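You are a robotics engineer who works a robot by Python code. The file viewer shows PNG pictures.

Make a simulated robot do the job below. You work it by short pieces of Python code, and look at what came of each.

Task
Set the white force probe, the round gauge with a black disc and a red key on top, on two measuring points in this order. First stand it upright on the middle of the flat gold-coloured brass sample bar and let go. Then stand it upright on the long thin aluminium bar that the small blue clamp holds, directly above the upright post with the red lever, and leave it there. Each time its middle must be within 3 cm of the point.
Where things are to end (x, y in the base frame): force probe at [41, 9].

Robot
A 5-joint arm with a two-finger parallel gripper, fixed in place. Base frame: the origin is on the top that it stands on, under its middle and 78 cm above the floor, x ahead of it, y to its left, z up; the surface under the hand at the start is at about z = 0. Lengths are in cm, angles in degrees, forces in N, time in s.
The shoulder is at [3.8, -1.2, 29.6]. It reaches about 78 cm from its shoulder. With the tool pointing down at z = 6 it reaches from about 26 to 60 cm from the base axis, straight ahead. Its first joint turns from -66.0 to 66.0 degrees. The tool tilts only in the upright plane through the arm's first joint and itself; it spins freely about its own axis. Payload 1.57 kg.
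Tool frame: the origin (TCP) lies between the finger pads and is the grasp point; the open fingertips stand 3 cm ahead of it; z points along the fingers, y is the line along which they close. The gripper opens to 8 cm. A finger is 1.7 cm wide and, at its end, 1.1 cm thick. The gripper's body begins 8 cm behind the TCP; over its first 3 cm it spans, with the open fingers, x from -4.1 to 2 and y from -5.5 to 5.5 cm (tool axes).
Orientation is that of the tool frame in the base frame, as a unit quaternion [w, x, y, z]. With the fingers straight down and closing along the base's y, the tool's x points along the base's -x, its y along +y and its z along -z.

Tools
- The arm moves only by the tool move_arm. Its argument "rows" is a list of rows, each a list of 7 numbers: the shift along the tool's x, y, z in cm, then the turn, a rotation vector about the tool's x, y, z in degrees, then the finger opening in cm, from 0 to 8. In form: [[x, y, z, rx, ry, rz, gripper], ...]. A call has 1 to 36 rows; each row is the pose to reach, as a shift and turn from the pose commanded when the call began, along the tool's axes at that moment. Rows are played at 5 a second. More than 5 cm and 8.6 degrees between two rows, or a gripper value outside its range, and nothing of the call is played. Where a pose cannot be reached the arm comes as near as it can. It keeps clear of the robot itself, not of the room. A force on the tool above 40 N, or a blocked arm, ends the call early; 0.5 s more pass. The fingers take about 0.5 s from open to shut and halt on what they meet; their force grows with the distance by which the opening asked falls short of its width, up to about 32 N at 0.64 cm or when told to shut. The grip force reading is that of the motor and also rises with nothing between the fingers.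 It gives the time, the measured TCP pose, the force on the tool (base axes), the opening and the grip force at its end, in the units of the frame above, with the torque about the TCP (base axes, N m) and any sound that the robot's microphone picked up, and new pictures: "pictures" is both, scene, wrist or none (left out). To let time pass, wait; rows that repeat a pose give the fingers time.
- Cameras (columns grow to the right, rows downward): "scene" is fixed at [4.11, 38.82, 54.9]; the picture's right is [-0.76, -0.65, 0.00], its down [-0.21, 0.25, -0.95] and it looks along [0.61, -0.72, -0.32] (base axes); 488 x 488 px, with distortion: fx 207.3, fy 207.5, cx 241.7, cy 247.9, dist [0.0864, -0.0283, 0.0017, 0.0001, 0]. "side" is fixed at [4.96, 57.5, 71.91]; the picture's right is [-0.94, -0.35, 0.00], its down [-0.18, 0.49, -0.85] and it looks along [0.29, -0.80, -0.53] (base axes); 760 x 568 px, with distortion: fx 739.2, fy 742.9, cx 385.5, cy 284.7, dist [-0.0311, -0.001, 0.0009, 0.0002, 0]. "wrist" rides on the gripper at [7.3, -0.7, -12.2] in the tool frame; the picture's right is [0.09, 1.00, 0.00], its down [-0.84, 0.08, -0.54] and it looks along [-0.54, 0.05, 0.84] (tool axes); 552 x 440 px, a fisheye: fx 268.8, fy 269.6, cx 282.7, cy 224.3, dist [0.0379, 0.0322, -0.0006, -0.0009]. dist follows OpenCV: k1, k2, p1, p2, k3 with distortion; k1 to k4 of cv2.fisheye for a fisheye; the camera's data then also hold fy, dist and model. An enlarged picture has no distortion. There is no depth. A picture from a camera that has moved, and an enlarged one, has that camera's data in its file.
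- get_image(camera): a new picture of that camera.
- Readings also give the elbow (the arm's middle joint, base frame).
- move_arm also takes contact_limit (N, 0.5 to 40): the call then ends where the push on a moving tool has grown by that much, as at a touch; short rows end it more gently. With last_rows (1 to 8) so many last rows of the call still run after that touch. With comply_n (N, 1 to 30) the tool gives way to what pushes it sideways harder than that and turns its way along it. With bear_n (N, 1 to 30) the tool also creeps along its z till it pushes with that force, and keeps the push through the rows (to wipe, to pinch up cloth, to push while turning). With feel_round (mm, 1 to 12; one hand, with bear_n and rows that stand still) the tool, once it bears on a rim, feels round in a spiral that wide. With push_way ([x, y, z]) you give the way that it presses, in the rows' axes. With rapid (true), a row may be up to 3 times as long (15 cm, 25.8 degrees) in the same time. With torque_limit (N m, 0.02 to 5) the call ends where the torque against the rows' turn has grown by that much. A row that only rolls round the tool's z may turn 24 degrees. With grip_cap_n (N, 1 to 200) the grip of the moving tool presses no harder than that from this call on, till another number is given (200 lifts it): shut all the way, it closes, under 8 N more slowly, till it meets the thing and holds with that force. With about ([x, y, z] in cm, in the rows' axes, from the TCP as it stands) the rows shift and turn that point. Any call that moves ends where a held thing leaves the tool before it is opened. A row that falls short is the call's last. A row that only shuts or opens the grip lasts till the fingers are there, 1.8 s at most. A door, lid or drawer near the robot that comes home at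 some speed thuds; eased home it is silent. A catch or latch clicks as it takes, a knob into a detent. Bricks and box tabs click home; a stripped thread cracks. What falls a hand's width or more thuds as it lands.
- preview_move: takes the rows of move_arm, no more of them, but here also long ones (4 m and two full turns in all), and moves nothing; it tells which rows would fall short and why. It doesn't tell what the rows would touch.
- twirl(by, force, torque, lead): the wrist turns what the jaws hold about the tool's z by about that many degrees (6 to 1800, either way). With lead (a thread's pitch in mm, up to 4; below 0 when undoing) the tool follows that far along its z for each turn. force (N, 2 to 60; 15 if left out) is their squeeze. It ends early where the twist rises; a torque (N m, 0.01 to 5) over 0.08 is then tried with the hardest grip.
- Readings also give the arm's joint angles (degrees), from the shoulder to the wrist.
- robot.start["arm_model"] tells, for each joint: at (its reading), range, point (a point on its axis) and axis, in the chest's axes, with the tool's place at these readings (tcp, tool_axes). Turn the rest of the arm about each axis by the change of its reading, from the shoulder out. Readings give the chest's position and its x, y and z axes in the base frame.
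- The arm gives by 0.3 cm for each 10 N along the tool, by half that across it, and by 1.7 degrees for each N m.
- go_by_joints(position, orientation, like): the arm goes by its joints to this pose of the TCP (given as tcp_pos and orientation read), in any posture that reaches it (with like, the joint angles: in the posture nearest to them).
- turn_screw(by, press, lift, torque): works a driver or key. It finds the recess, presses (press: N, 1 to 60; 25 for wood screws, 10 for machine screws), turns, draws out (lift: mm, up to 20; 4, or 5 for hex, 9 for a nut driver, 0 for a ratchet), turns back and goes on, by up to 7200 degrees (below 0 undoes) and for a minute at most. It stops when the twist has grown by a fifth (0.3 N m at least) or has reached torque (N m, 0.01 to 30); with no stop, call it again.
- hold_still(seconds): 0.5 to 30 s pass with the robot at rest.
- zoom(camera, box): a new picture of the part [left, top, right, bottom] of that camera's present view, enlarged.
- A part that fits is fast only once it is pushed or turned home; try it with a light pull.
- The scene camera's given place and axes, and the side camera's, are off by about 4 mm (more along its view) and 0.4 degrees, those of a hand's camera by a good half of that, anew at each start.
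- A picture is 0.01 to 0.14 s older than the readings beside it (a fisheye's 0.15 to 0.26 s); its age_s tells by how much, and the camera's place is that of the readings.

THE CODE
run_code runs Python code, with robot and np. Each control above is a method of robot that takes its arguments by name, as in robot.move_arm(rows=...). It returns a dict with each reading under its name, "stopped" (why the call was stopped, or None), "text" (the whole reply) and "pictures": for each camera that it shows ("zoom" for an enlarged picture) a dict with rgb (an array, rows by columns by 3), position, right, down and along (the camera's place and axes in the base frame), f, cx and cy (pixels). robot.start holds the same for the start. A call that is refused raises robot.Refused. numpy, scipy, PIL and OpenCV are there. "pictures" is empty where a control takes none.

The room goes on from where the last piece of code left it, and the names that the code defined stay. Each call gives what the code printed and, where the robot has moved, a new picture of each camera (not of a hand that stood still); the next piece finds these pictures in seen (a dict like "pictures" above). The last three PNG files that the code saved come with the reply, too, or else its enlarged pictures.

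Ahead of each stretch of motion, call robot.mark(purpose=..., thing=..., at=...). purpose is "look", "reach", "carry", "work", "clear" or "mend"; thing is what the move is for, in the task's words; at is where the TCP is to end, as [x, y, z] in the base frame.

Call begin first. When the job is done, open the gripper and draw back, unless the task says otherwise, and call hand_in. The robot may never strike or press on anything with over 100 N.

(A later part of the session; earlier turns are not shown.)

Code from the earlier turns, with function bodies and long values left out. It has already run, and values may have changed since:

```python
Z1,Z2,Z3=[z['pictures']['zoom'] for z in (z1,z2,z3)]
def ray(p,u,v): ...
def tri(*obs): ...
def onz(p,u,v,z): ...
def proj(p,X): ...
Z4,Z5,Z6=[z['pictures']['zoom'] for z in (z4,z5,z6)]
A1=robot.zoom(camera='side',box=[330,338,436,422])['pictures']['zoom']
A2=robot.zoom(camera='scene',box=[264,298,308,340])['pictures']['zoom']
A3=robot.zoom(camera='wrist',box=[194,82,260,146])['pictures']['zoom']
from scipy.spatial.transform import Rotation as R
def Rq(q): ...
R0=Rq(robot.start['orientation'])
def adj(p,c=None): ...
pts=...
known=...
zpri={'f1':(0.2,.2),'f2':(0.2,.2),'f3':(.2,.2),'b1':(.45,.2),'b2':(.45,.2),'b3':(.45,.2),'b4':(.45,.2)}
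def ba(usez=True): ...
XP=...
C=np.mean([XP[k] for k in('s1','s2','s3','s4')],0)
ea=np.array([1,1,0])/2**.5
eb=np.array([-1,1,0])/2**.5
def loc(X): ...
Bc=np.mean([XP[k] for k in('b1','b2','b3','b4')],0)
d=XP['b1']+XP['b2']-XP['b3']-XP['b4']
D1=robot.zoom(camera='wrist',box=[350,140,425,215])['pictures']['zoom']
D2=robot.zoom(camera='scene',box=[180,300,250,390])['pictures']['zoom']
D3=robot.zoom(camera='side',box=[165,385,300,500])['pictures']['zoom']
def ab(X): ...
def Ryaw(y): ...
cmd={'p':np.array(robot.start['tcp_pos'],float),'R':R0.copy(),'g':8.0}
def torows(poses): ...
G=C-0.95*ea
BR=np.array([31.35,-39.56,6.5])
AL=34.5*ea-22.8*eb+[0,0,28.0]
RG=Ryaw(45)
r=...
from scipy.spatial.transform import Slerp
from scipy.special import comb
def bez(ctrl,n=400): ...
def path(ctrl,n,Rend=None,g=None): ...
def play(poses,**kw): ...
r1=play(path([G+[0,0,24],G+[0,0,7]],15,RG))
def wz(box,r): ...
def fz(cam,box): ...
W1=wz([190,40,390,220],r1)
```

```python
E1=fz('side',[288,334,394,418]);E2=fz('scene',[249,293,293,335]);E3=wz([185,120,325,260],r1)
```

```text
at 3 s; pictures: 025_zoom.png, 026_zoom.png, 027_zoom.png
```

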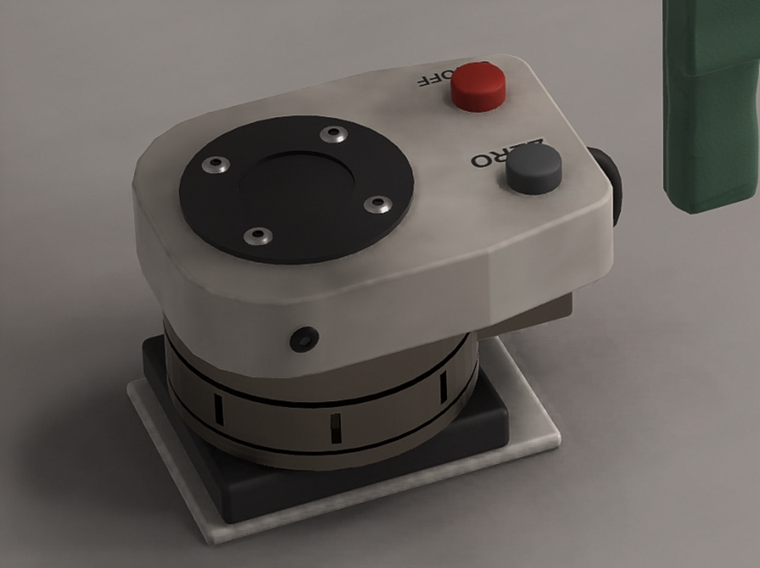

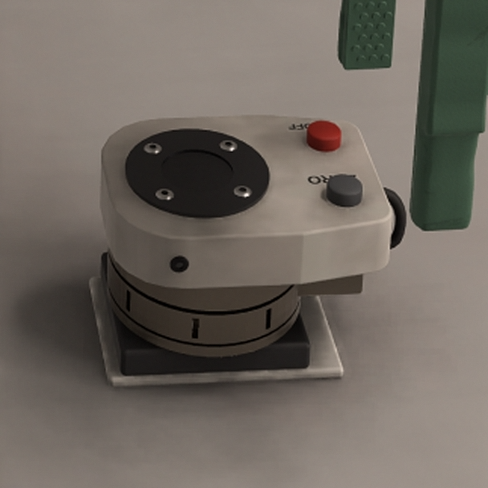

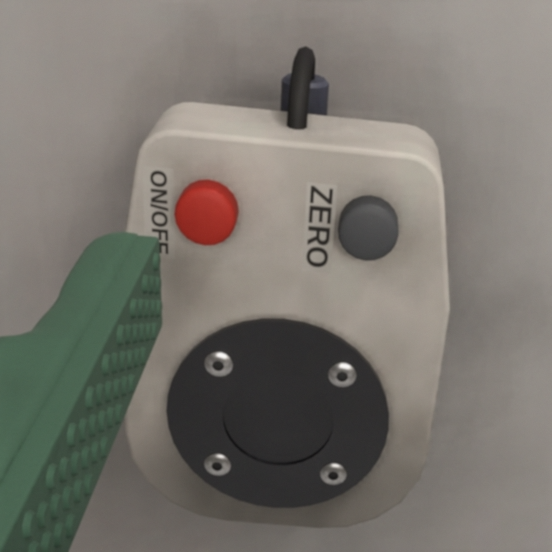

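```python
pts.update({
'red_2':[(E1,478,77),(E2,324,130),(E3,206,216)],
'grey_2':[(E1,534,158),(E2,345,184),(E3,369,231)],
's1_2':[(E1,215,162),(E2,152,146),(E3,217,466)],
's2_2':[(E1,333,132),(E2,229,144),(E3,218,365)],
's3_2':[(E1,378,202),(E2,243,190),(E3,342,376)],
's4_2':[(E1,258,233),(E2,164,192),(E3,333,475)],
'f1_2':[(E1,211,539),(E2,110,380)],
'f2_2':[(E1,561,438),(E2,342,371)],
'f3_2':[(E1,126,385),(E2,90,278)]})
zpri.update({k:(.2,.2) for k in('f1_2','f2_2','f3_2')})
t1=np.array(r1['tcp_pos']);Rt1=Rq(r1['orientation'])
for nm,p in (('side',E1),('scene',E2),('wrist',E3)):
    print(nm,[ (dx,dy,proj(adj(p),t1+Rt1@[dx,dy,3])[0].round(0).tolist()) for dy in (-4,4,5.1) for dx in (-.85,.85)])
print({k:tri(*[(adj(p),u,v) for p,u,v in pts[k]]) for k in pts if k.endswith('_2')})
CAL,XP,s=ba(True);print(CAL,s.cost)
for n in XP: print(n,XP[n])
C2=np.mean([XP[k+'_2'] for k in('s1','s2','s3','s4')],0);d=C2-(XP['red_2']+XP['grey_2'])/2
print(C2,np.degrees(np.arctan2(d[1],d[0])))
d=XP['f1_2']-XP['f2_2'];print(np.degrees(np.arctan2(d[1],d[0])))
C=C2
for uv in [(449,308),(429,470),(126,440),(130,225),(165,131),(420,157),(285,522)]: print(uv,loc(onz(adj(E3),*uv,6.45)))
```

```text
side [(-0.85, -4, [514.0, -23.0]), (0.85, -4, [586.0, -42.0]), (-0.85, 4, [669.0, 184.0]), (0.85, 4, [745.0, 163.0]), (-0.85, 5.1, [692.0, 215.0]), (0.85, 5.1, [769.0, 193.0])]
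scene [(-0.85, -4, [350.0, 69.0]), (0.85, -4, [398.0, 66.0]), (-0.85, 4, [414.0, 208.0]), (0.85, 4, [466.0, 206.0]), (-0.85, 5.1, [423.0, 230.0]), (0.85, 5.1, [477.0, 227.0])]
wrist [(-0.85, -4, [167.0, 321.0]), (0.85, -4, [164.0, 227.0]), (-0.85, 4, [627.0, 359.0]), (0.85, 4, [650.0, 270.0]), (-0.85, 5.1, [689.0, 364.0]), (0.85, 5.1, [716.0, 276.0])]
{'red_2': (array([ 39.23, -23.78,   6.87]), [0.51, 0.51, 1.01]), 'grey_2': (array([ 36.95, -21.47,   6.94]), [0.53, 0.51, 1.05]), 's1_2': (array([ 43.53, -19.25,   6.58]), [0.47, 0.49, 0.96]), 's2_2': (array([ 41.57, -21.17,   6.57]), [0.5, 0.47, 0.97]), 's3_2': (array([ 39.65, -19.21,   6.63]), [0.51, 0.49, 1.0]), 's4_2': (array([ 41.61, -17.3 ,   6.63]), [0.5, 0.51, 1.0]), 'f1_2': (array([ 42.29, -14.72,   0.51]), [0.03, 0.03]), 'f2_2': (array([ 36.55, -20.41,   0.41]), [0.02, 0.02]), 'f3_2': (array([ 46.4 , -19.07,   0.13]), [0.03, 0.03])}
[[ 0.92  0.47  0.87 -0.31  2.14 -0.02]
 [ 0.52  0.23  0.48 -0.01  2.11  0.27]
 [-0.47 -0.21 -0.32  0.4   2.33  0.09]] 67.20659924638431
red [ 32.31 -25.54   6.91]
grey [ 30.04 -23.27   6.98]
s1 [ 36.51 -21.     6.47]
s2 [ 34.59 -22.91   6.55]
s3 [ 32.68 -20.99   6.64]
s4 [ 34.57 -19.07   6.56]
f1 [ 34.66 -16.81  -0.14]
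f2 [ 28.96 -22.55   0.15]
f3 [ 38.44 -20.21   0.19]
sidescrew [ 32.86 -17.72   5.27]
b1 [ 36.22 -44.33   0.52]
b2 [ 34.19 -46.75   0.36]
b3 [ 22.89 -35.62   0.61]
b4 [ 24.97 -33.36   0.62]
k1 [33.52 18.84 21.39]
k2 [30.06 15.31 21.54]
post [42.51 11.09 21.01]
t1 [103.21 -53.13  15.61]
t2 [101.34 -55.38  15.61]
u1 [109.96 -36.81  19.4 ]
u2 [108.25 -38.56  19.43]
red_2 [ 38.25 -24.13   6.65]
grey_2 [ 35.99 -21.85   6.72]
s1_2 [ 42.49 -19.62   6.25]
s2_2 [ 40.56 -21.52   6.31]
s3_2 [ 38.66 -19.59   6.35]
s4_2 [ 40.6  -17.71   6.29]
f1_2 [ 40.47 -14.88   0.17]
f2_2 [ 34.78 -20.72   0.2 ]
f3_2 [ 44.33 -18.82   0.07]
[ 40.58 -19.61   6.3 ] 44.28816237685585
45.705368435065225
(449, 308) [-3.24  3.51  6.45]
(429, 470) [0.86 3.55 6.45]
(126, 440) [ 0.71 -3.39  6.45]
(130, 225) [-4.43 -3.1   6.45]
(165, 131) [-6.39 -2.36  6.45]
(420, 157) [-6.34  2.55  6.45]
(285, 522) [2.67 0.3  6.45]
at 3 s; pictures: none, as the robot has not moved
```

```python
pts2={k:pts.pop(k) for k in list(pts) if k.endswith('_2')}
CAL,XP,s=ba(True);print(CAL,s.cost)
for k,z in (('red_2',7.03),('grey_2',7.03),('s1_2',6.78),('s3_2',6.78),('f1_2',.15)):
    print(k,[onz(adj(p),u,v,z) for p,u,v in pts2[k]])
print('W1 red',onz(adj(W1),140,411,7.03),'grey',onz(adj(W1),241,421,7.03))
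for p in (W1,E3,seen['wrist'],E1,E2): print({a:b for a,b in p.items() if a not in('rgb','Rt')})
g=robot.get_image(camera='wrist');print(g['text'])
F1=fz('side',[288,334,394,418]);F2=fz('scene',[249,293,293,335]);F3=wz([185,120,325,260],r1)
```

```text
[[-0.12  0.08  0.24  0.07 -0.06  0.06]
 [ 0.27 -0.02 -0.27  0.34 -0.05  0.32]
 [ 0.1  -0.19  0.09  0.13  0.08  0.08]] 10.504898653005316
red_2 [array([ 39.71, -23.74,   7.03]), array([ 39.71, -23.76,   7.03]), array([ 38.08, -24.03,   7.03])]
grey_2 [array([ 37.49, -21.46,   7.03]), array([ 37.49, -21.47,   7.03]), array([ 35.87, -21.79,   7.03])]
s1_2 [array([ 43.97, -19.28,   6.78]), array([ 44.  , -19.32,   6.78]), array([ 42.28, -19.59,   6.78])]
s3_2 [array([ 40.15, -19.21,   6.78]), array([ 40.14, -19.23,   6.78]), array([ 38.52, -19.57,   6.78])]
f1_2 [array([ 42.47, -15.05,   0.15]), array([ 42.57, -15.12,   0.15])]
W1 red [ 38.06 -24.04   7.03] grey [ 35.88 -21.8    7.03]
{'position': array([ 30.85, -26.95,  25.1 ]), 'right': array([-0.77,  0.64,  0.  ]), 'down': array([0.54, 0.65, 0.54]), 'along': array([ 0.34,  0.42, -0.84]), 'f': 613.9, 'cx': 253.9, 'cy': 535.8, 'age_s': 0.218, 'cam': 'wrist'}
{'position': array([ 30.85, -26.95,  25.1 ]), 'right': array([-0.77,  0.64,  0.  ]), 'down': array([0.54, 0.65, 0.54]), 'along': array([ 0.34,  0.42, -0.84]), 'f': 983.0, 'cx': 388.8, 'cy': 414.7, 'age_s': 0.218, 'cam': 'wrist'}
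{'position': array([ 30.85, -26.95,  25.1 ]), 'right': array([-0.77,  0.64,  0.  ]), 'down': array([0.54, 0.65, 0.54]), 'along': array([ 0.34,  0.42, -0.84]), 'f': 268.8, 'cx': 282.7, 'cy': 224.3, 'fy': 269.6, 'dist': array([ 0.04,  0.03, -0.  , -0.  ]), 'model': 'fisheye', 'age_s': 0.218}
{'position': array([ 4.96, 57.5 , 71.91]), 'right': array([-0.94, -0.35,  0.  ]), 'down': array([-0.18,  0.49, -0.85]), 'along': array([ 0.29, -0.8 , -0.53]), 'f': 5015.3, 'cx': 682.3, 'cy': -332.7, 'age_s': 0.108, 'cam': 'side'}
{'position': array([ 4.12, 38.82, 54.9 ]), 'right': array([-0.76, -0.65,  0.  ]), 'down': array([-0.21,  0.25, -0.95]), 'along': array([ 0.61, -0.72, -0.32]), 'f': 2316.0, 'cx': -79.9, 'cy': -483.5, 'age_s': 0.04, 'cam': 'scene'}
taken
at 3 s; pictures: 029_zoom.png, 030_zoom.png, 031_zoom.png
```

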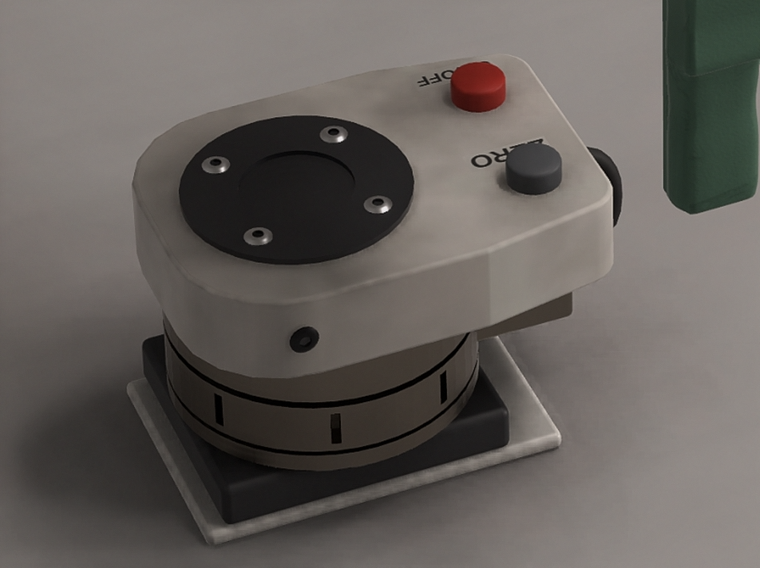

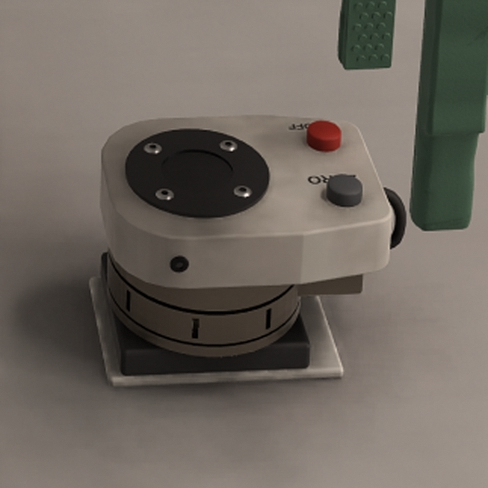

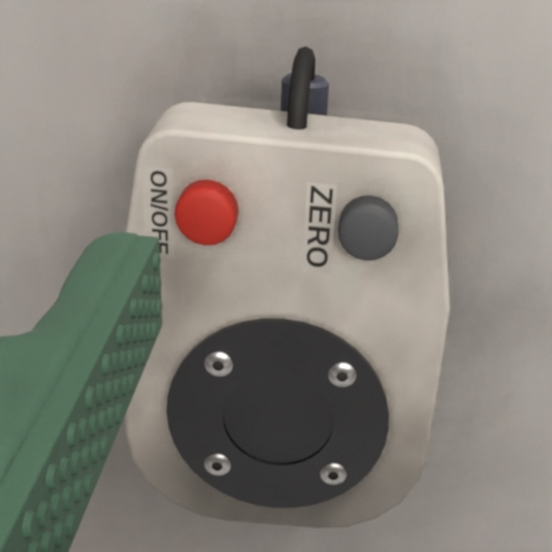

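```python
C=np.array([42.07,-19.26,6.78])
G=C-0.95*ea;G[2]=6.0
robot.mark(purpose='reach',thing='white force probe',at=G.tolist())
r2=play(path([G+[0,0,7],G+[0,0,5.8]],5,RG))
W2=wz([205,110,365,250],r2)
S2=fz('side',[268,314,414,428])
```

```text
t: 4.8
tcp_pos: [41.23, -19.77, 11.77]
orientation: [-0.002, -0.383, 0.924, 0.001]
wrist_force: [-0.4, 0.3, -0.7]
moment: [-0.02, -0.01, -0.01]
grip_width: 8.0
finger_force: 0.1
joint angles: [25.7, 34.1, 0.0, 93.0, 0.0, 53.2, -70.8]
elbow: [18.51, -8.87, 49.7]
joints allow a turn about the tool's z of: [240.0, -100.0]
chest position: [0.11, 0.04, 29.62]
chest axes: [[1.0, 0.0, 0.0], [0.0, 1.0, 0.0], [0.0, 0.0, 1.0]]
at 5 s; pictures: scene, wrist, side, 033_zoom.png, 034_zoom.png
```

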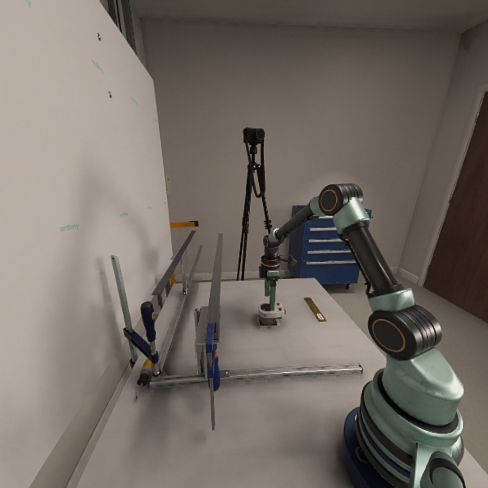

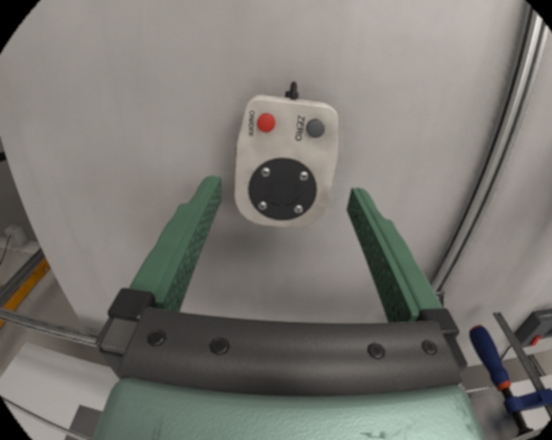

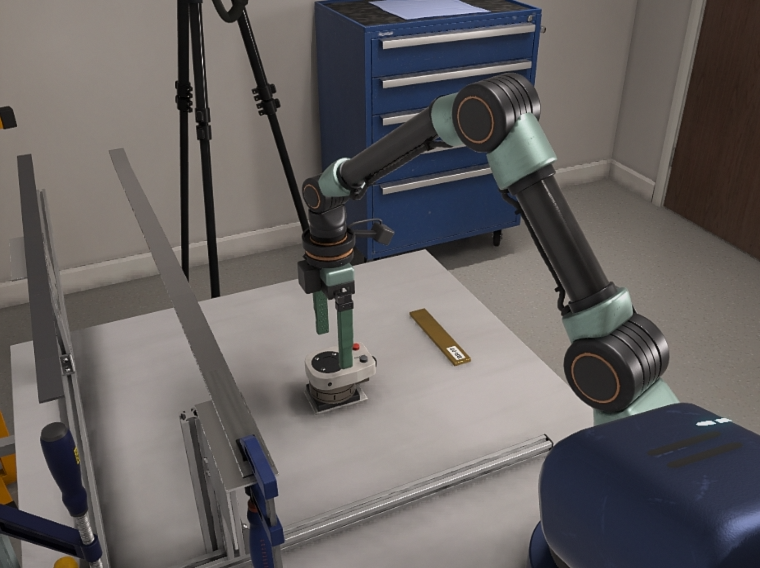

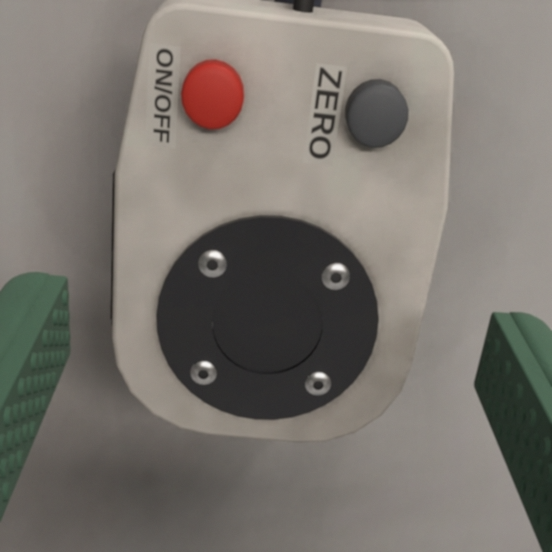

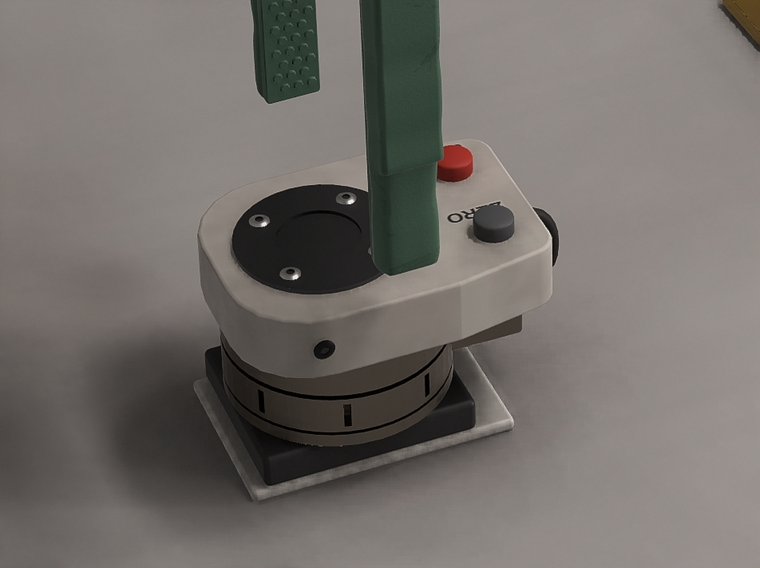

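```python
Rt2=Rq(r2['orientation']);t2=np.array(r2['tcp_pos'])
w={'red_2':(212,96),'grey_2':(377,115),'s1_2':(203,374),'s2_2':(212,264),'s3_2':(336,277),'s4_2':(318,385)}
for k in pts2: pts[k]=pts2[k][:2]+([(W2,)+w[k]] if k in w else [])
for k in w: print(k,onz(adj(W2),*w[k],7.03 if k[0]!='s' else 6.78))
known+=[(t2+Rt2@[.85,-4,3],[(W2,67,277),(S2,320,90)]),(t2+Rt2@[-.85,-4,3],[(W2,70,353),(S2,268,103)]),(t2+Rt2@[.85,4,3],[(W2,493,313)]),(t2+Rt2@[-.85,4,3],[(W2,474,384)])]
CAL,XP,s=ba(True);print(CAL,s.cost)
for n in XP: print(n,XP[n])
C=np.mean([XP[k+'_2'] for k in('s1','s2','s3','s4')],0);d=C-(XP['red_2']+XP['grey_2'])/2
print(C,np.degrees(np.arctan2(d[1],d[0])))
print('tcp rel',loc(t2),'cmd rel',loc(cmd['p']))
for uv in [(447,210),(413,362),(114,350),(118,170),(113,175),(290,440)]: print(uv,loc(onz(adj(W2),*uv,6.4)))
for X,os_ in known[-4:]:
    for p,u,v in os_: print(proj(adj(p),X)[0],u,v,loc(onz(adj(p),u,v,X[2])))
```

```text
red_2 [ 39.83 -23.81   7.03]
grey_2 [ 37.65 -21.55   7.03]
s1_2 [ 44.04 -19.41   6.78]
s2_2 [ 42.12 -21.26   6.78]
s3_2 [ 40.28 -19.35   6.78]
s4_2 [ 42.2  -17.5    6.78]
[[-0.12  0.15  0.37  0.12  0.01  0.05]
 [ 0.24  0.06 -0.16  0.4   0.04  0.32]
 [ 0.19 -0.03  0.05  0.14  0.09  0.1 ]] 26.01670564776858
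red [ 33.71 -25.06   7.04]
grey [ 31.44 -22.8    7.05]
s1 [ 37.91 -20.54   6.78]
s2 [ 35.99 -22.44   6.78]
s3 [ 34.08 -20.53   6.81]
s4 [ 35.97 -18.62   6.82]
f1 [ 36.33 -16.35   0.12]
f2 [ 30.63 -22.06   0.18]
f3 [ 40.25 -20.09   0.24]
sidescrew [ 34.32 -17.26   5.48]
b1 [ 37.9  -43.84   0.6 ]
b2 [ 35.87 -46.22   0.38]
b3 [ 24.57 -34.99   0.42]
b4 [ 26.63 -32.77   0.49]
k1 [34.36 19.   21.76]
k2 [30.91 15.49 21.77]
post [43.32 11.32 21.69]
t1 [104.55 -53.11  17.85]
t2 [102.68 -55.35  17.77]
u1 [111.15 -36.78  22.01]
u2 [109.44 -38.53  21.97]
red_2 [ 39.68 -23.74   6.94]
grey_2 [ 37.47 -21.47   6.93]
s1_2 [ 43.95 -19.3    6.67]
s2_2 [ 42.   -21.17   6.66]
s3_2 [ 40.13 -19.24   6.66]
s4_2 [ 42.08 -17.38   6.67]
f1_2 [ 42.33 -14.83   0.26]
f2_2 [ 36.54 -20.48   0.23]
f3_2 [ 46.26 -18.88   0.17]
[ 42.04 -19.27   6.66] 43.900987276840176
tcp rel [-0.92  0.22 11.77] cmd rel [-0.92 -0.01 11.8 ]
(447, 210) [-2.91  3.51  6.4 ]
(413, 362) [0.7  3.46 6.4 ]
(114, 350) [ 1.02 -3.44  6.4 ]
(118, 170) [-3.11 -3.34  6.4 ]
(113, 175) [-3.   -3.44  6.4 ]
(290, 440) [3.12 0.85 6.4 ]
[ 77.1  274.18] 67 277 [-1.71 -3.96  8.76]
[325.75  90.4 ] 320 90 [-1.62 -3.85  8.76]
[ 79.56 353.93] 70 353 [-0.08 -3.96  8.75]
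[271.69 104.65] 268 103 [-0.   -3.88  8.75]
[493.84 310.01] 493 313 [-1.72  4.23  8.79]
[474.3  386.11] 474 384 [-0.13  4.21  8.78]
at 5 s; pictures: none, as the robot has not moved
```

```python
G=C-0.95*ea-0.08*eb;G[2]=6.0
RG=Ryaw(44.3)
robot.mark(purpose='reach',thing='white force probe',at=G.tolist())
r3=play(path([G],7,RG),contact_limit=6)
```

```text
t: 7.6
tcp_pos: [41.37, -19.92, 5.95]
orientation: [-0.002, -0.379, 0.925, 0.002]
wrist_force: [-0.9, 0.1, 0.6]
moment: [-0.02, 0.01, -0.02]
grip_width: 8.0
finger_force: 0.0
joint angles: [25.7, 41.7, 0.0, 93.4, 0.0, 45.0, -70.3]
elbow: [20.84, -10.08, 47.31]
joints allow a turn about the tool's z of: [240.0, -100.0]
chest position: [0.11, 0.04, 29.62]
chest axes: [[1.0, 0.0, 0.0], [0.0, 1.0, 0.0], [0.0, 0.0, 1.0]]
at 8 s; pictures: scene, wrist, side
```

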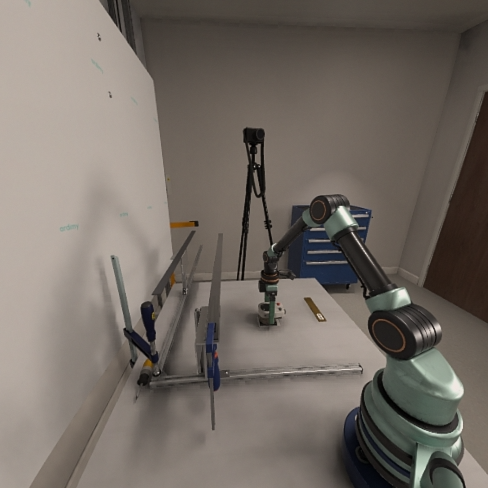

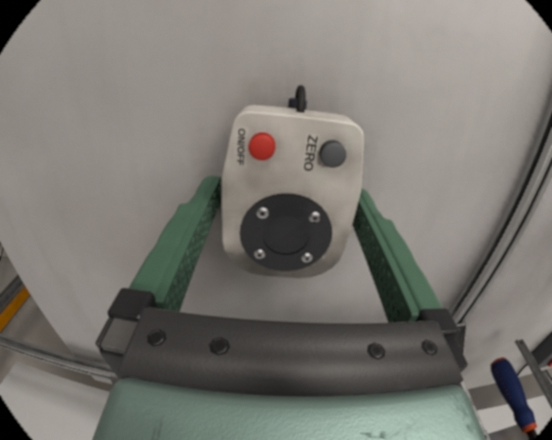

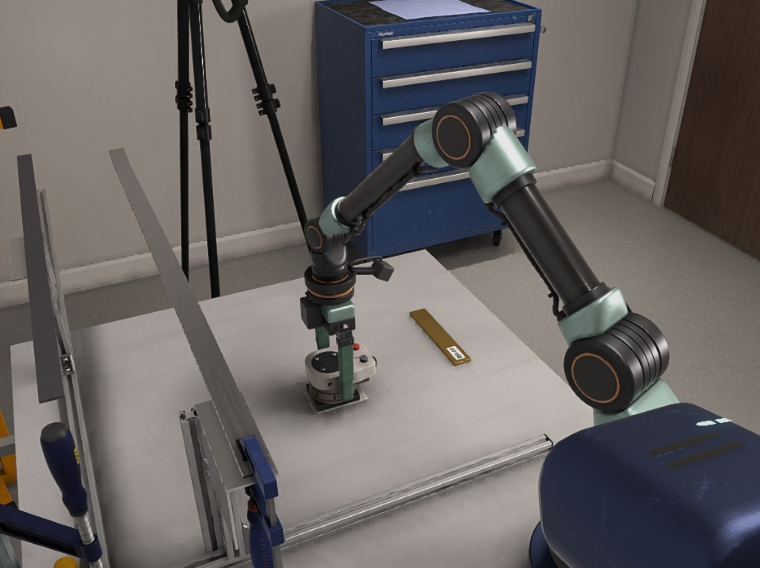

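```python
r4=play([(cmd['p'],cmd['R'],6.0)]*2)
W4=wz([190,80,390,290],r4)
S4=fz('side',[268,314,414,428])
```

```text
t: 8.3
tcp_pos: [41.37, -19.92, 5.95]
orientation: [-0.001, -0.377, 0.926, 0.001]
wrist_force: [1.2, -0.4, 0.2]
mean force: [0.2, -0.19, -0.08]
moment: [-0.13, 0.08, -0.03]
grip_width: 6.94
finger_force: 31.3
joint angles: [25.7, 41.7, 0.0, 93.4, 0.0, 45.0, -69.9]
elbow: [20.36, -10.05, 47.18]
joints allow a turn about the tool's z of: [240.0, -100.0]
chest position: [0.11, 0.04, 29.62]
chest axes: [[1.0, 0.0, 0.0], [0.0, 1.0, 0.0], [0.0, 0.0, 1.0]]
at 8 s; pictures: scene, wrist, side, 039_zoom.png, 040_zoom.png
```

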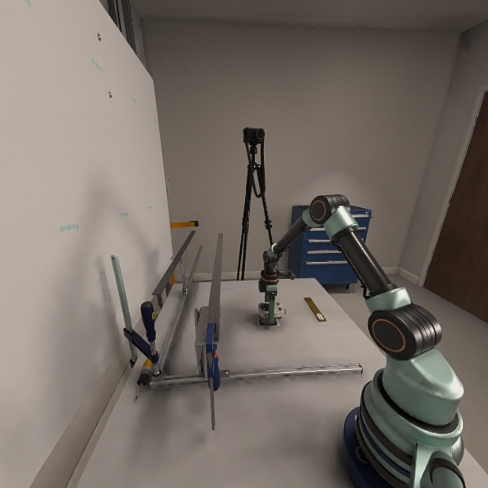

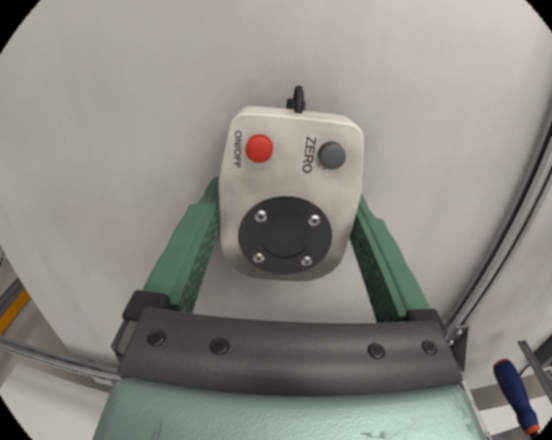

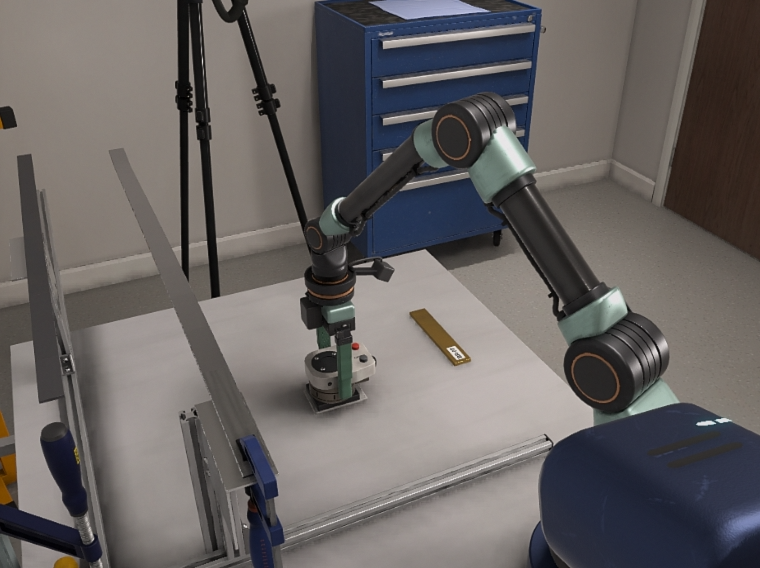

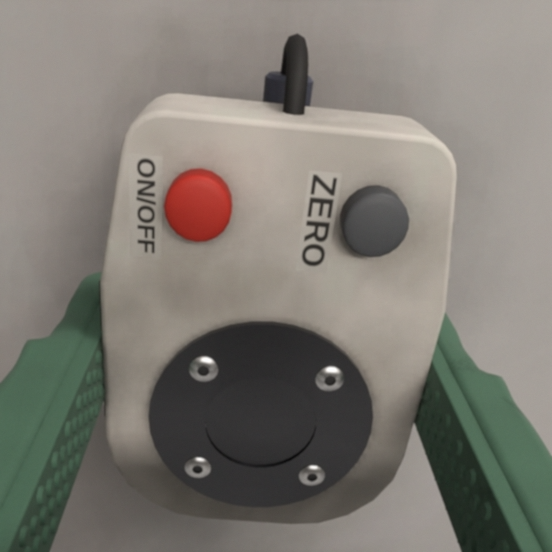

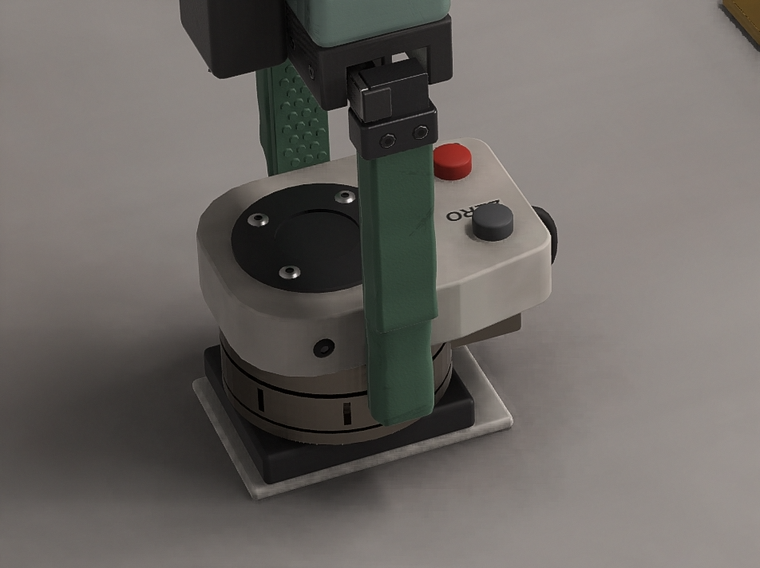

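```python
Bc=np.mean([XP[k] for k in('b1','b2','b3','b4')],0);print(Bc)
BR=np.array([Bc[0],Bc[1],6.45])
robot.mark(purpose='carry',thing='white force probe to the middle of the brass sample bar',at=BR.tolist())
r5=play(path([G+[0,0,9],BR+[0,0,9],BR+[0,0,1.6]],14))
W5=wz([120,60,460,300],r5)
S5=fz('side',[375,275,505,375])
N5=fz('scene',[290,275,345,330])
```

```text
[ 31.24 -39.45   0.47]
t: 11.4
tcp_pos: [31.13, -39.46, 8.01]
orientation: [0.0, -0.377, 0.926, 0.001]
wrist_force: [-0.6, -0.3, -2.6]
moment: [0.01, 0.0, -0.04]
grip_width: 6.94
finger_force: 31.1
joint angles: [51.7, 47.2, 0.0, 78.8, 0.0, 54.1, -96.0]
elbow: [15.17, -19.29, 45.42]
joints allow a turn about the tool's z of: [260.0, -70.0]
chest position: [0.11, 0.04, 29.62]
chest axes: [[1.0, 0.0, 0.0], [0.0, 1.0, 0.0], [0.0, 0.0, 1.0]]
at 11 s; pictures: scene, wrist, side, 043_zoom.png, 044_zoom.png, 045_zoom.png
```

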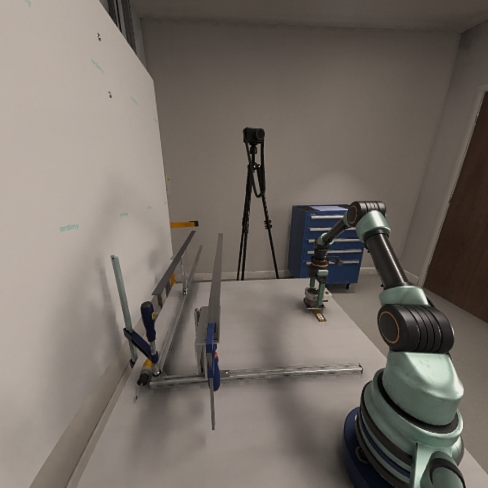

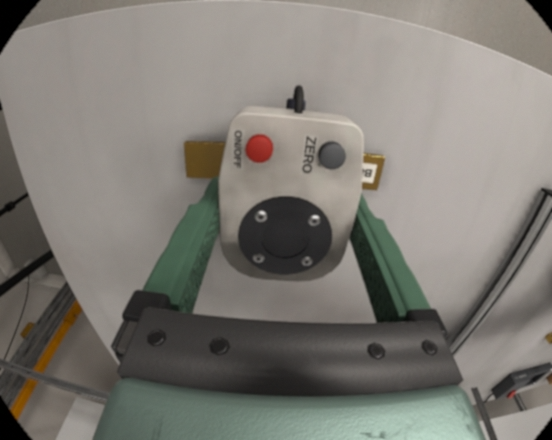

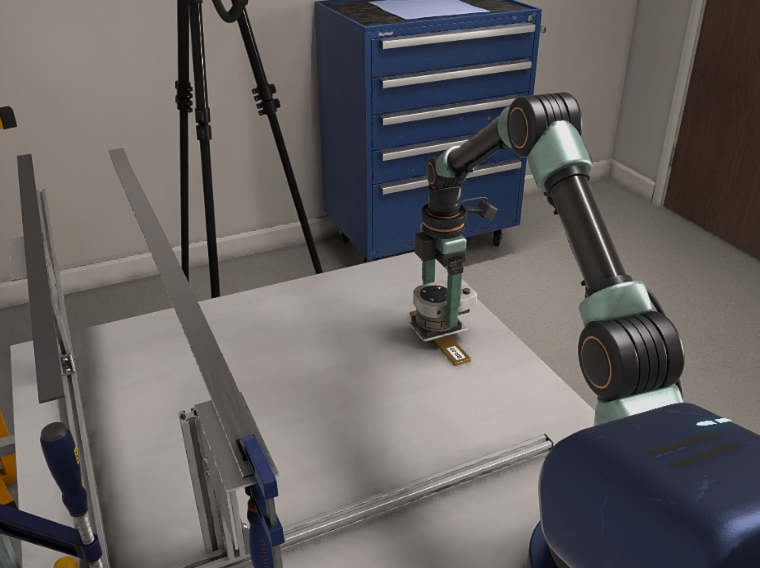

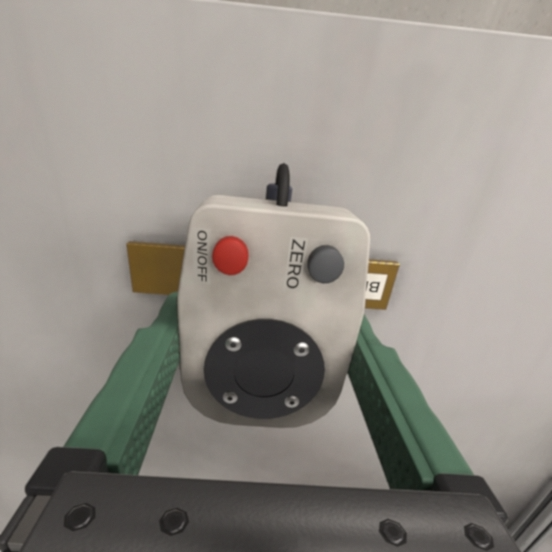

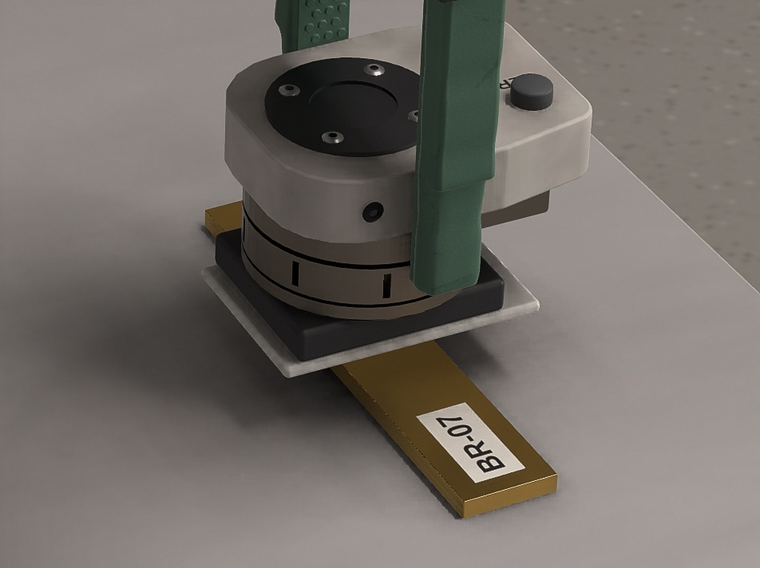

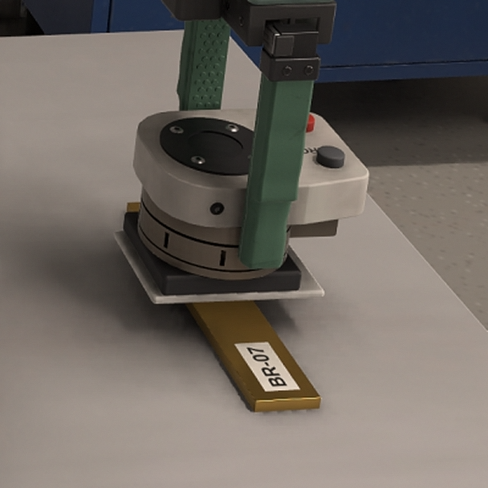

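```python
cs=[onz(adj(W5),*uv,.48) for uv in[(132,291),(127,244),(399,264),(387,309)]];print(cs,np.mean(cs,0),ab(np.mean(cs,0)),ab(r5['tcp_pos']),ab(BR))
print('foot',[ab(onz(adj(S5),*uv,2.25)) for uv in[(288,371),(539,303),(201,271)]])
print('brass side',[ab(onz(adj(S5),*uv,.48)) for uv in[(464,501),(557,474),(205,210)]],ab(onz(adj(S5),463,518,0)),ab(onz(adj(S5),556,492,0)))
```

```text
[array([ 37.65, -44.19,   0.48]), array([ 35.58, -46.16,   0.48]), array([ 24.38, -35.06,   0.48]), array([ 26.36, -32.95,   0.48])] [ 30.99 -39.59   0.48] [ -6.08 -49.91   0.48] [ -5.89 -49.91   8.01] [ -5.81 -49.99   6.45]
foot [array([ -1.6 , -47.36,   2.25]), array([ -9.67, -47.28,   2.25]), array([ -1.56, -52.81,   2.25])]
brass side [array([ -4.38, -42.08,   0.48]), array([ -7.33, -42.06,   0.48]), array([ -4.27, -57.95,   0.48])] [ -4.31 -41.95   0.  ] [ -7.23 -41.89   0.  ]
at 11 s; pictures: none, as the robot has not moved
```

```python
BR=-5.9*ea-49.97*eb+[0,0,6.36]
robot.mark(purpose='carry',thing='white force probe onto the middle of the brass sample bar',at=BR.tolist())
r6=play(path([BR],6),contact_limit=5)
S6=fz('side',[375,275,505,375])
```

```text
t: 13.2
tcp_pos: [31.08, -39.59, 6.55]
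orientation: [-0.001, -0.377, 0.926, 0.001]
wrist_force: [0.6, -0.1, -2.7]
moment: [0.0, 0.01, 0.0]
grip_width: 6.94
finger_force: 31.1
joint angles: [51.8, 48.9, 0.0, 78.8, 0.0, 52.4, -96.1]
elbow: [15.55, -19.58, 44.9]
joints allow a turn about the tool's z of: [260.0, -70.0]
chest position: [0.11, 0.04, 29.62]
chest axes: [[1.0, 0.0, 0.0], [0.0, 1.0, 0.0], [0.0, 0.0, 1.0]]
stopped in row 6: the force on the tool changed by as much as was asked; the commanded pose now lies on the row's line, as far along as the tool got
at 13 s; pictures: scene, wrist, side, 048_zoom.png
```

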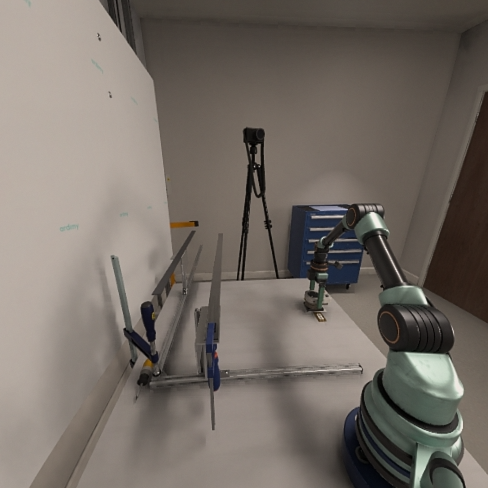

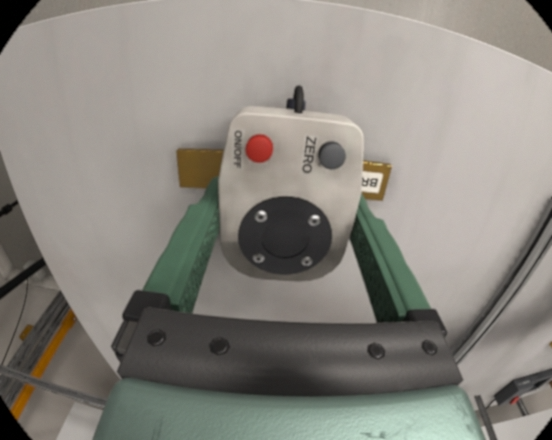

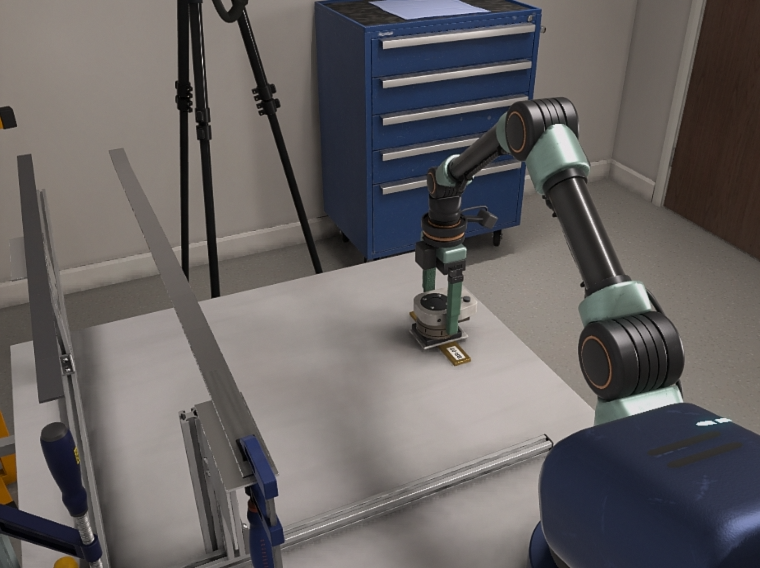

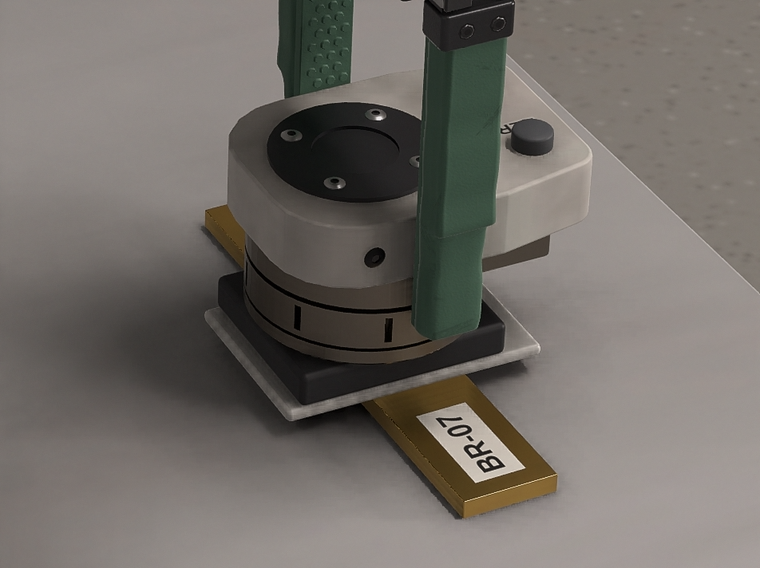

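```python
cmd['p']=np.array([BR[0],BR[1],6.55])
pz=cmd['p']-[0,0,0.08]
r7=play([(pz,cmd['R'],6.0)],pictures='none')
robot.mark(purpose='clear',thing='white force probe on the brass sample bar',at=pz.tolist())
r8=play([(pz,cmd['R'],8.0)],pictures='none')
r9=robot.hold_still(seconds=2.0);print(r9['text'])
W9=wz([170,70,410,300],r9)
S9=fz('side',[375,275,505,375])
N9=fz('scene',[290,275,345,330])
```

```text
t: 13.5
tcp_pos: [31.08, -39.59, 6.55]
orientation: [-0.001, -0.377, 0.926, 0.001]
wrist_force: [0.0, 1.2, -0.2]
moment: [0.01, 0.06, -0.02]
grip_width: 6.94
finger_force: 30.9
joint angles: [51.8, 48.9, 0.0, 78.8, 0.0, 52.4, -96.1]
elbow: [15.55, -19.58, 44.9]
joints allow a turn about the tool's z of: [260.0, -70.0]
chest position: [0.11, 0.04, 29.62]
chest axes: [[1.0, 0.0, 0.0], [0.0, 1.0, 0.0], [0.0, 0.0, 1.0]]
t: 14.1
tcp_pos: [31.12, -39.55, 6.56]
orientation: [0.0, -0.377, 0.926, 0.001]
wrist_force: [0.3, -0.3, 0.5]
mean force: [-0.32, 0.45, 0.26]
moment: [-0.04, 0.0, 0.03]
grip_width: 8.03
finger_force: 0.1
joint angles: [51.8, 49.1, 0.0, 78.8, 0.0, 52.3, -96.0]
elbow: [15.4, -19.55, 44.47]
joints allow a turn about the tool's z of: [260.0, -70.0]
chest position: [0.11, 0.04, 29.62]
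chest axes: [[1.0, 0.0, 0.0], [0.0, 1.0, 0.0], [0.0, 0.0, 1.0]]
t: 16.1
tcp_pos: [31.1, -39.53, 6.55]
orientation: [-0.001, -0.377, 0.926, 0.001]
wrist_force: [-0.6, 0.2, -0.2]
mean force: [0.2, -0.15, 0.0]
moment: [-0.04, -0.02, -0.02]
grip_width: 8.03
finger_force: 0.2
joint angles: [51.8, 49.1, 0.0, 78.8, 0.0, 52.3, -96.1]
elbow: [15.4, -19.55, 44.47]
chest position: [0.11, 0.04, 29.62]
chest axes: [[1.0, 0.0, 0.0], [0.0, 1.0, 0.0], [0.0, 0.0, 1.0]]
at 16 s; pictures: scene, wrist, side, 053_zoom.png, 054_zoom.png, 055_zoom.png
```

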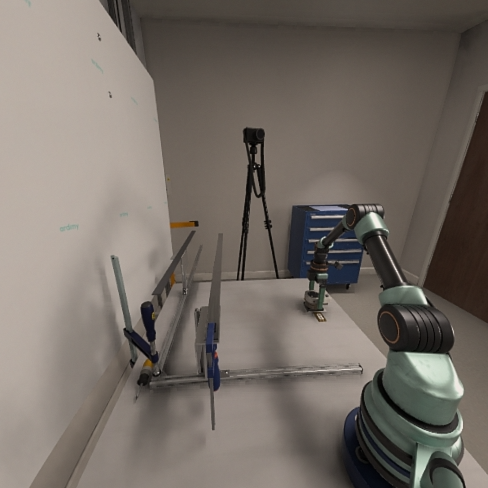

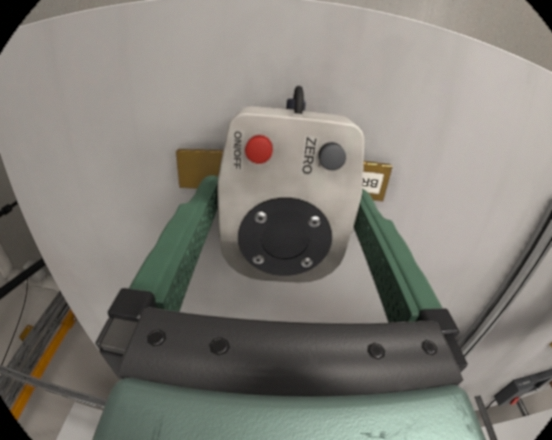

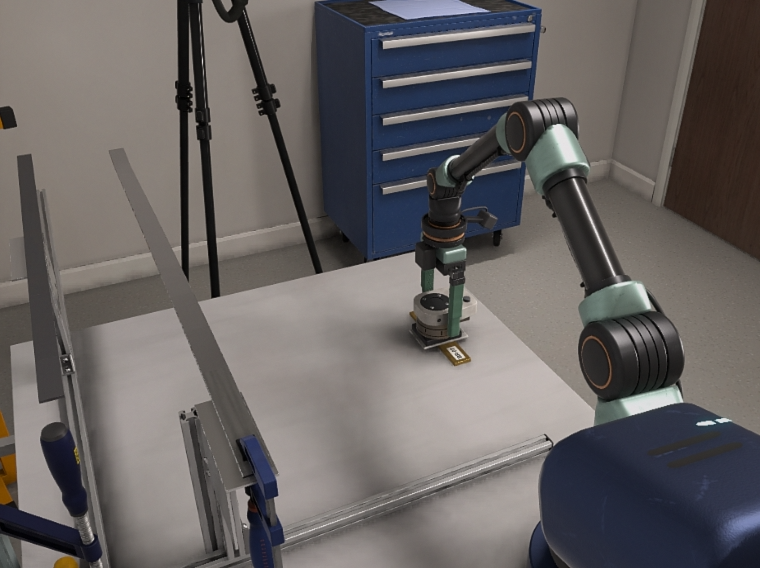

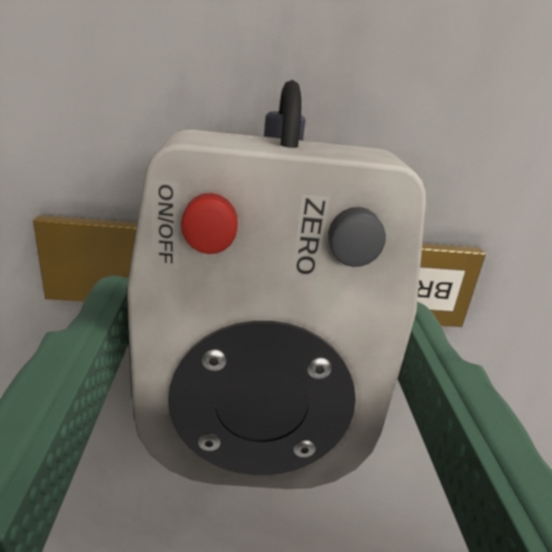

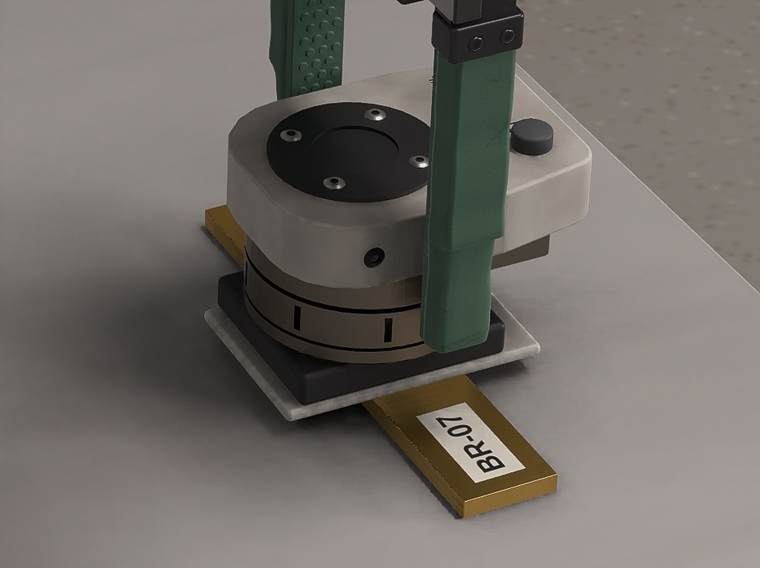

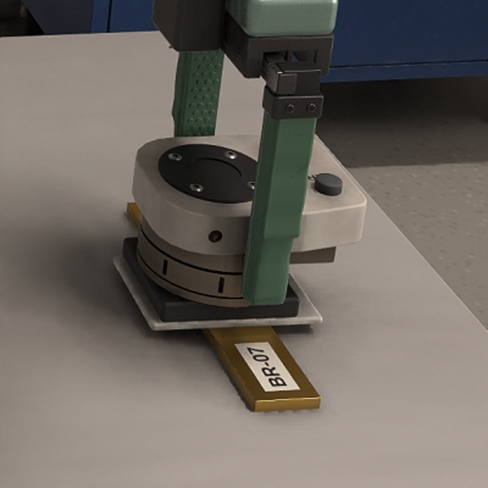

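```python
for p,uvs in ((Z4,[(277,110),(236,5),(352,88),(314,5)]),(Z5,[(284,97),(295,10),(322,95),(325,10)]),(D1,[(283,420),(130,402)])):
    print([ab(onz(adj(p),*uv,22.0)) for uv in uvs])
print(ab(XP['post']),ab(XP['k1']),ab(XP['k2']))
AL=34.5*ea-22.6*eb+[0,0,28.0];print(AL)
p0=cmd['p']
mid=p0+0.6*(AL-p0);mid[2]=38
pl=path([p0+[0,0,15],mid,AL+[0,0,10],AL+[0,0,2.2]],26,g=6.0)
prev=p0
for p,_,_ in pl: print(ab(p),round(np.linalg.norm(p-prev),2));prev=p
print(robot.preview_move(rows=torows(pl))['text'])
T1=fz('side',[130,360,370,568])
```

```text
[array([ 36.06, -23.34,  22.  ]), array([ 36.03, -30.46,  22.  ]), array([ 33.14, -23.41,  22.  ]), array([ 33.16, -29.13,  22.  ])]
[array([ 36.05, -23.12,  22.  ]), array([ 36.09, -37.83,  22.  ]), array([ 33.03, -23.16,  22.  ]), array([ 33.09, -37.59,  22.  ])]
[array([ 36.09, -23.74,  22.  ]), array([ 33.08, -26.56,  22.  ])]
[ 38.63 -22.63  21.69] [ 37.73 -10.86  21.76] [ 32.81 -10.9   21.77]
[40.38  8.41 28.  ]
[ -5.9  -49.97   6.7 ] 0.23
[ -5.87 -49.95   7.39] 0.69
[ -5.74 -49.86   8.51] 1.13
[ -5.42 -49.64  10.03] 1.56
[ -4.83 -49.24  11.86] 1.97
[ -3.9  -48.61  13.93] 2.35
[ -2.62 -47.75  16.14] 2.69
[ -1.   -46.65  18.41] 3.0
[  0.94 -45.33  20.68] 3.26
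[  3.16 -43.83  22.89] 3.48
[  5.61 -42.17  25.01] 3.64
[  8.24 -40.39  27.  ] 3.75
[ 11.01 -38.51  28.82] 3.81
[ 13.86 -36.58  30.44] 3.81
[ 16.74 -34.63  31.83] 3.75
[ 19.6  -32.69  32.97] 3.64
[ 22.39 -30.8   33.84] 3.48
[ 25.05 -29.    34.41] 3.26
[ 27.53 -27.32  34.66] 3.0
[ 29.75 -25.81  34.56] 2.69
[ 31.66 -24.52  34.09] 2.35
[ 33.13 -23.53  33.25] 1.97
[ 34.04 -22.91  32.14] 1.56
[ 34.41 -22.66  31.11] 1.13
[ 34.49 -22.6   30.43] 0.69
[ 34.5 -22.6  30.2] 0.23
every row is in reach
at 16 s; pictures: scene, wrist, side, 058_zoom.png
```

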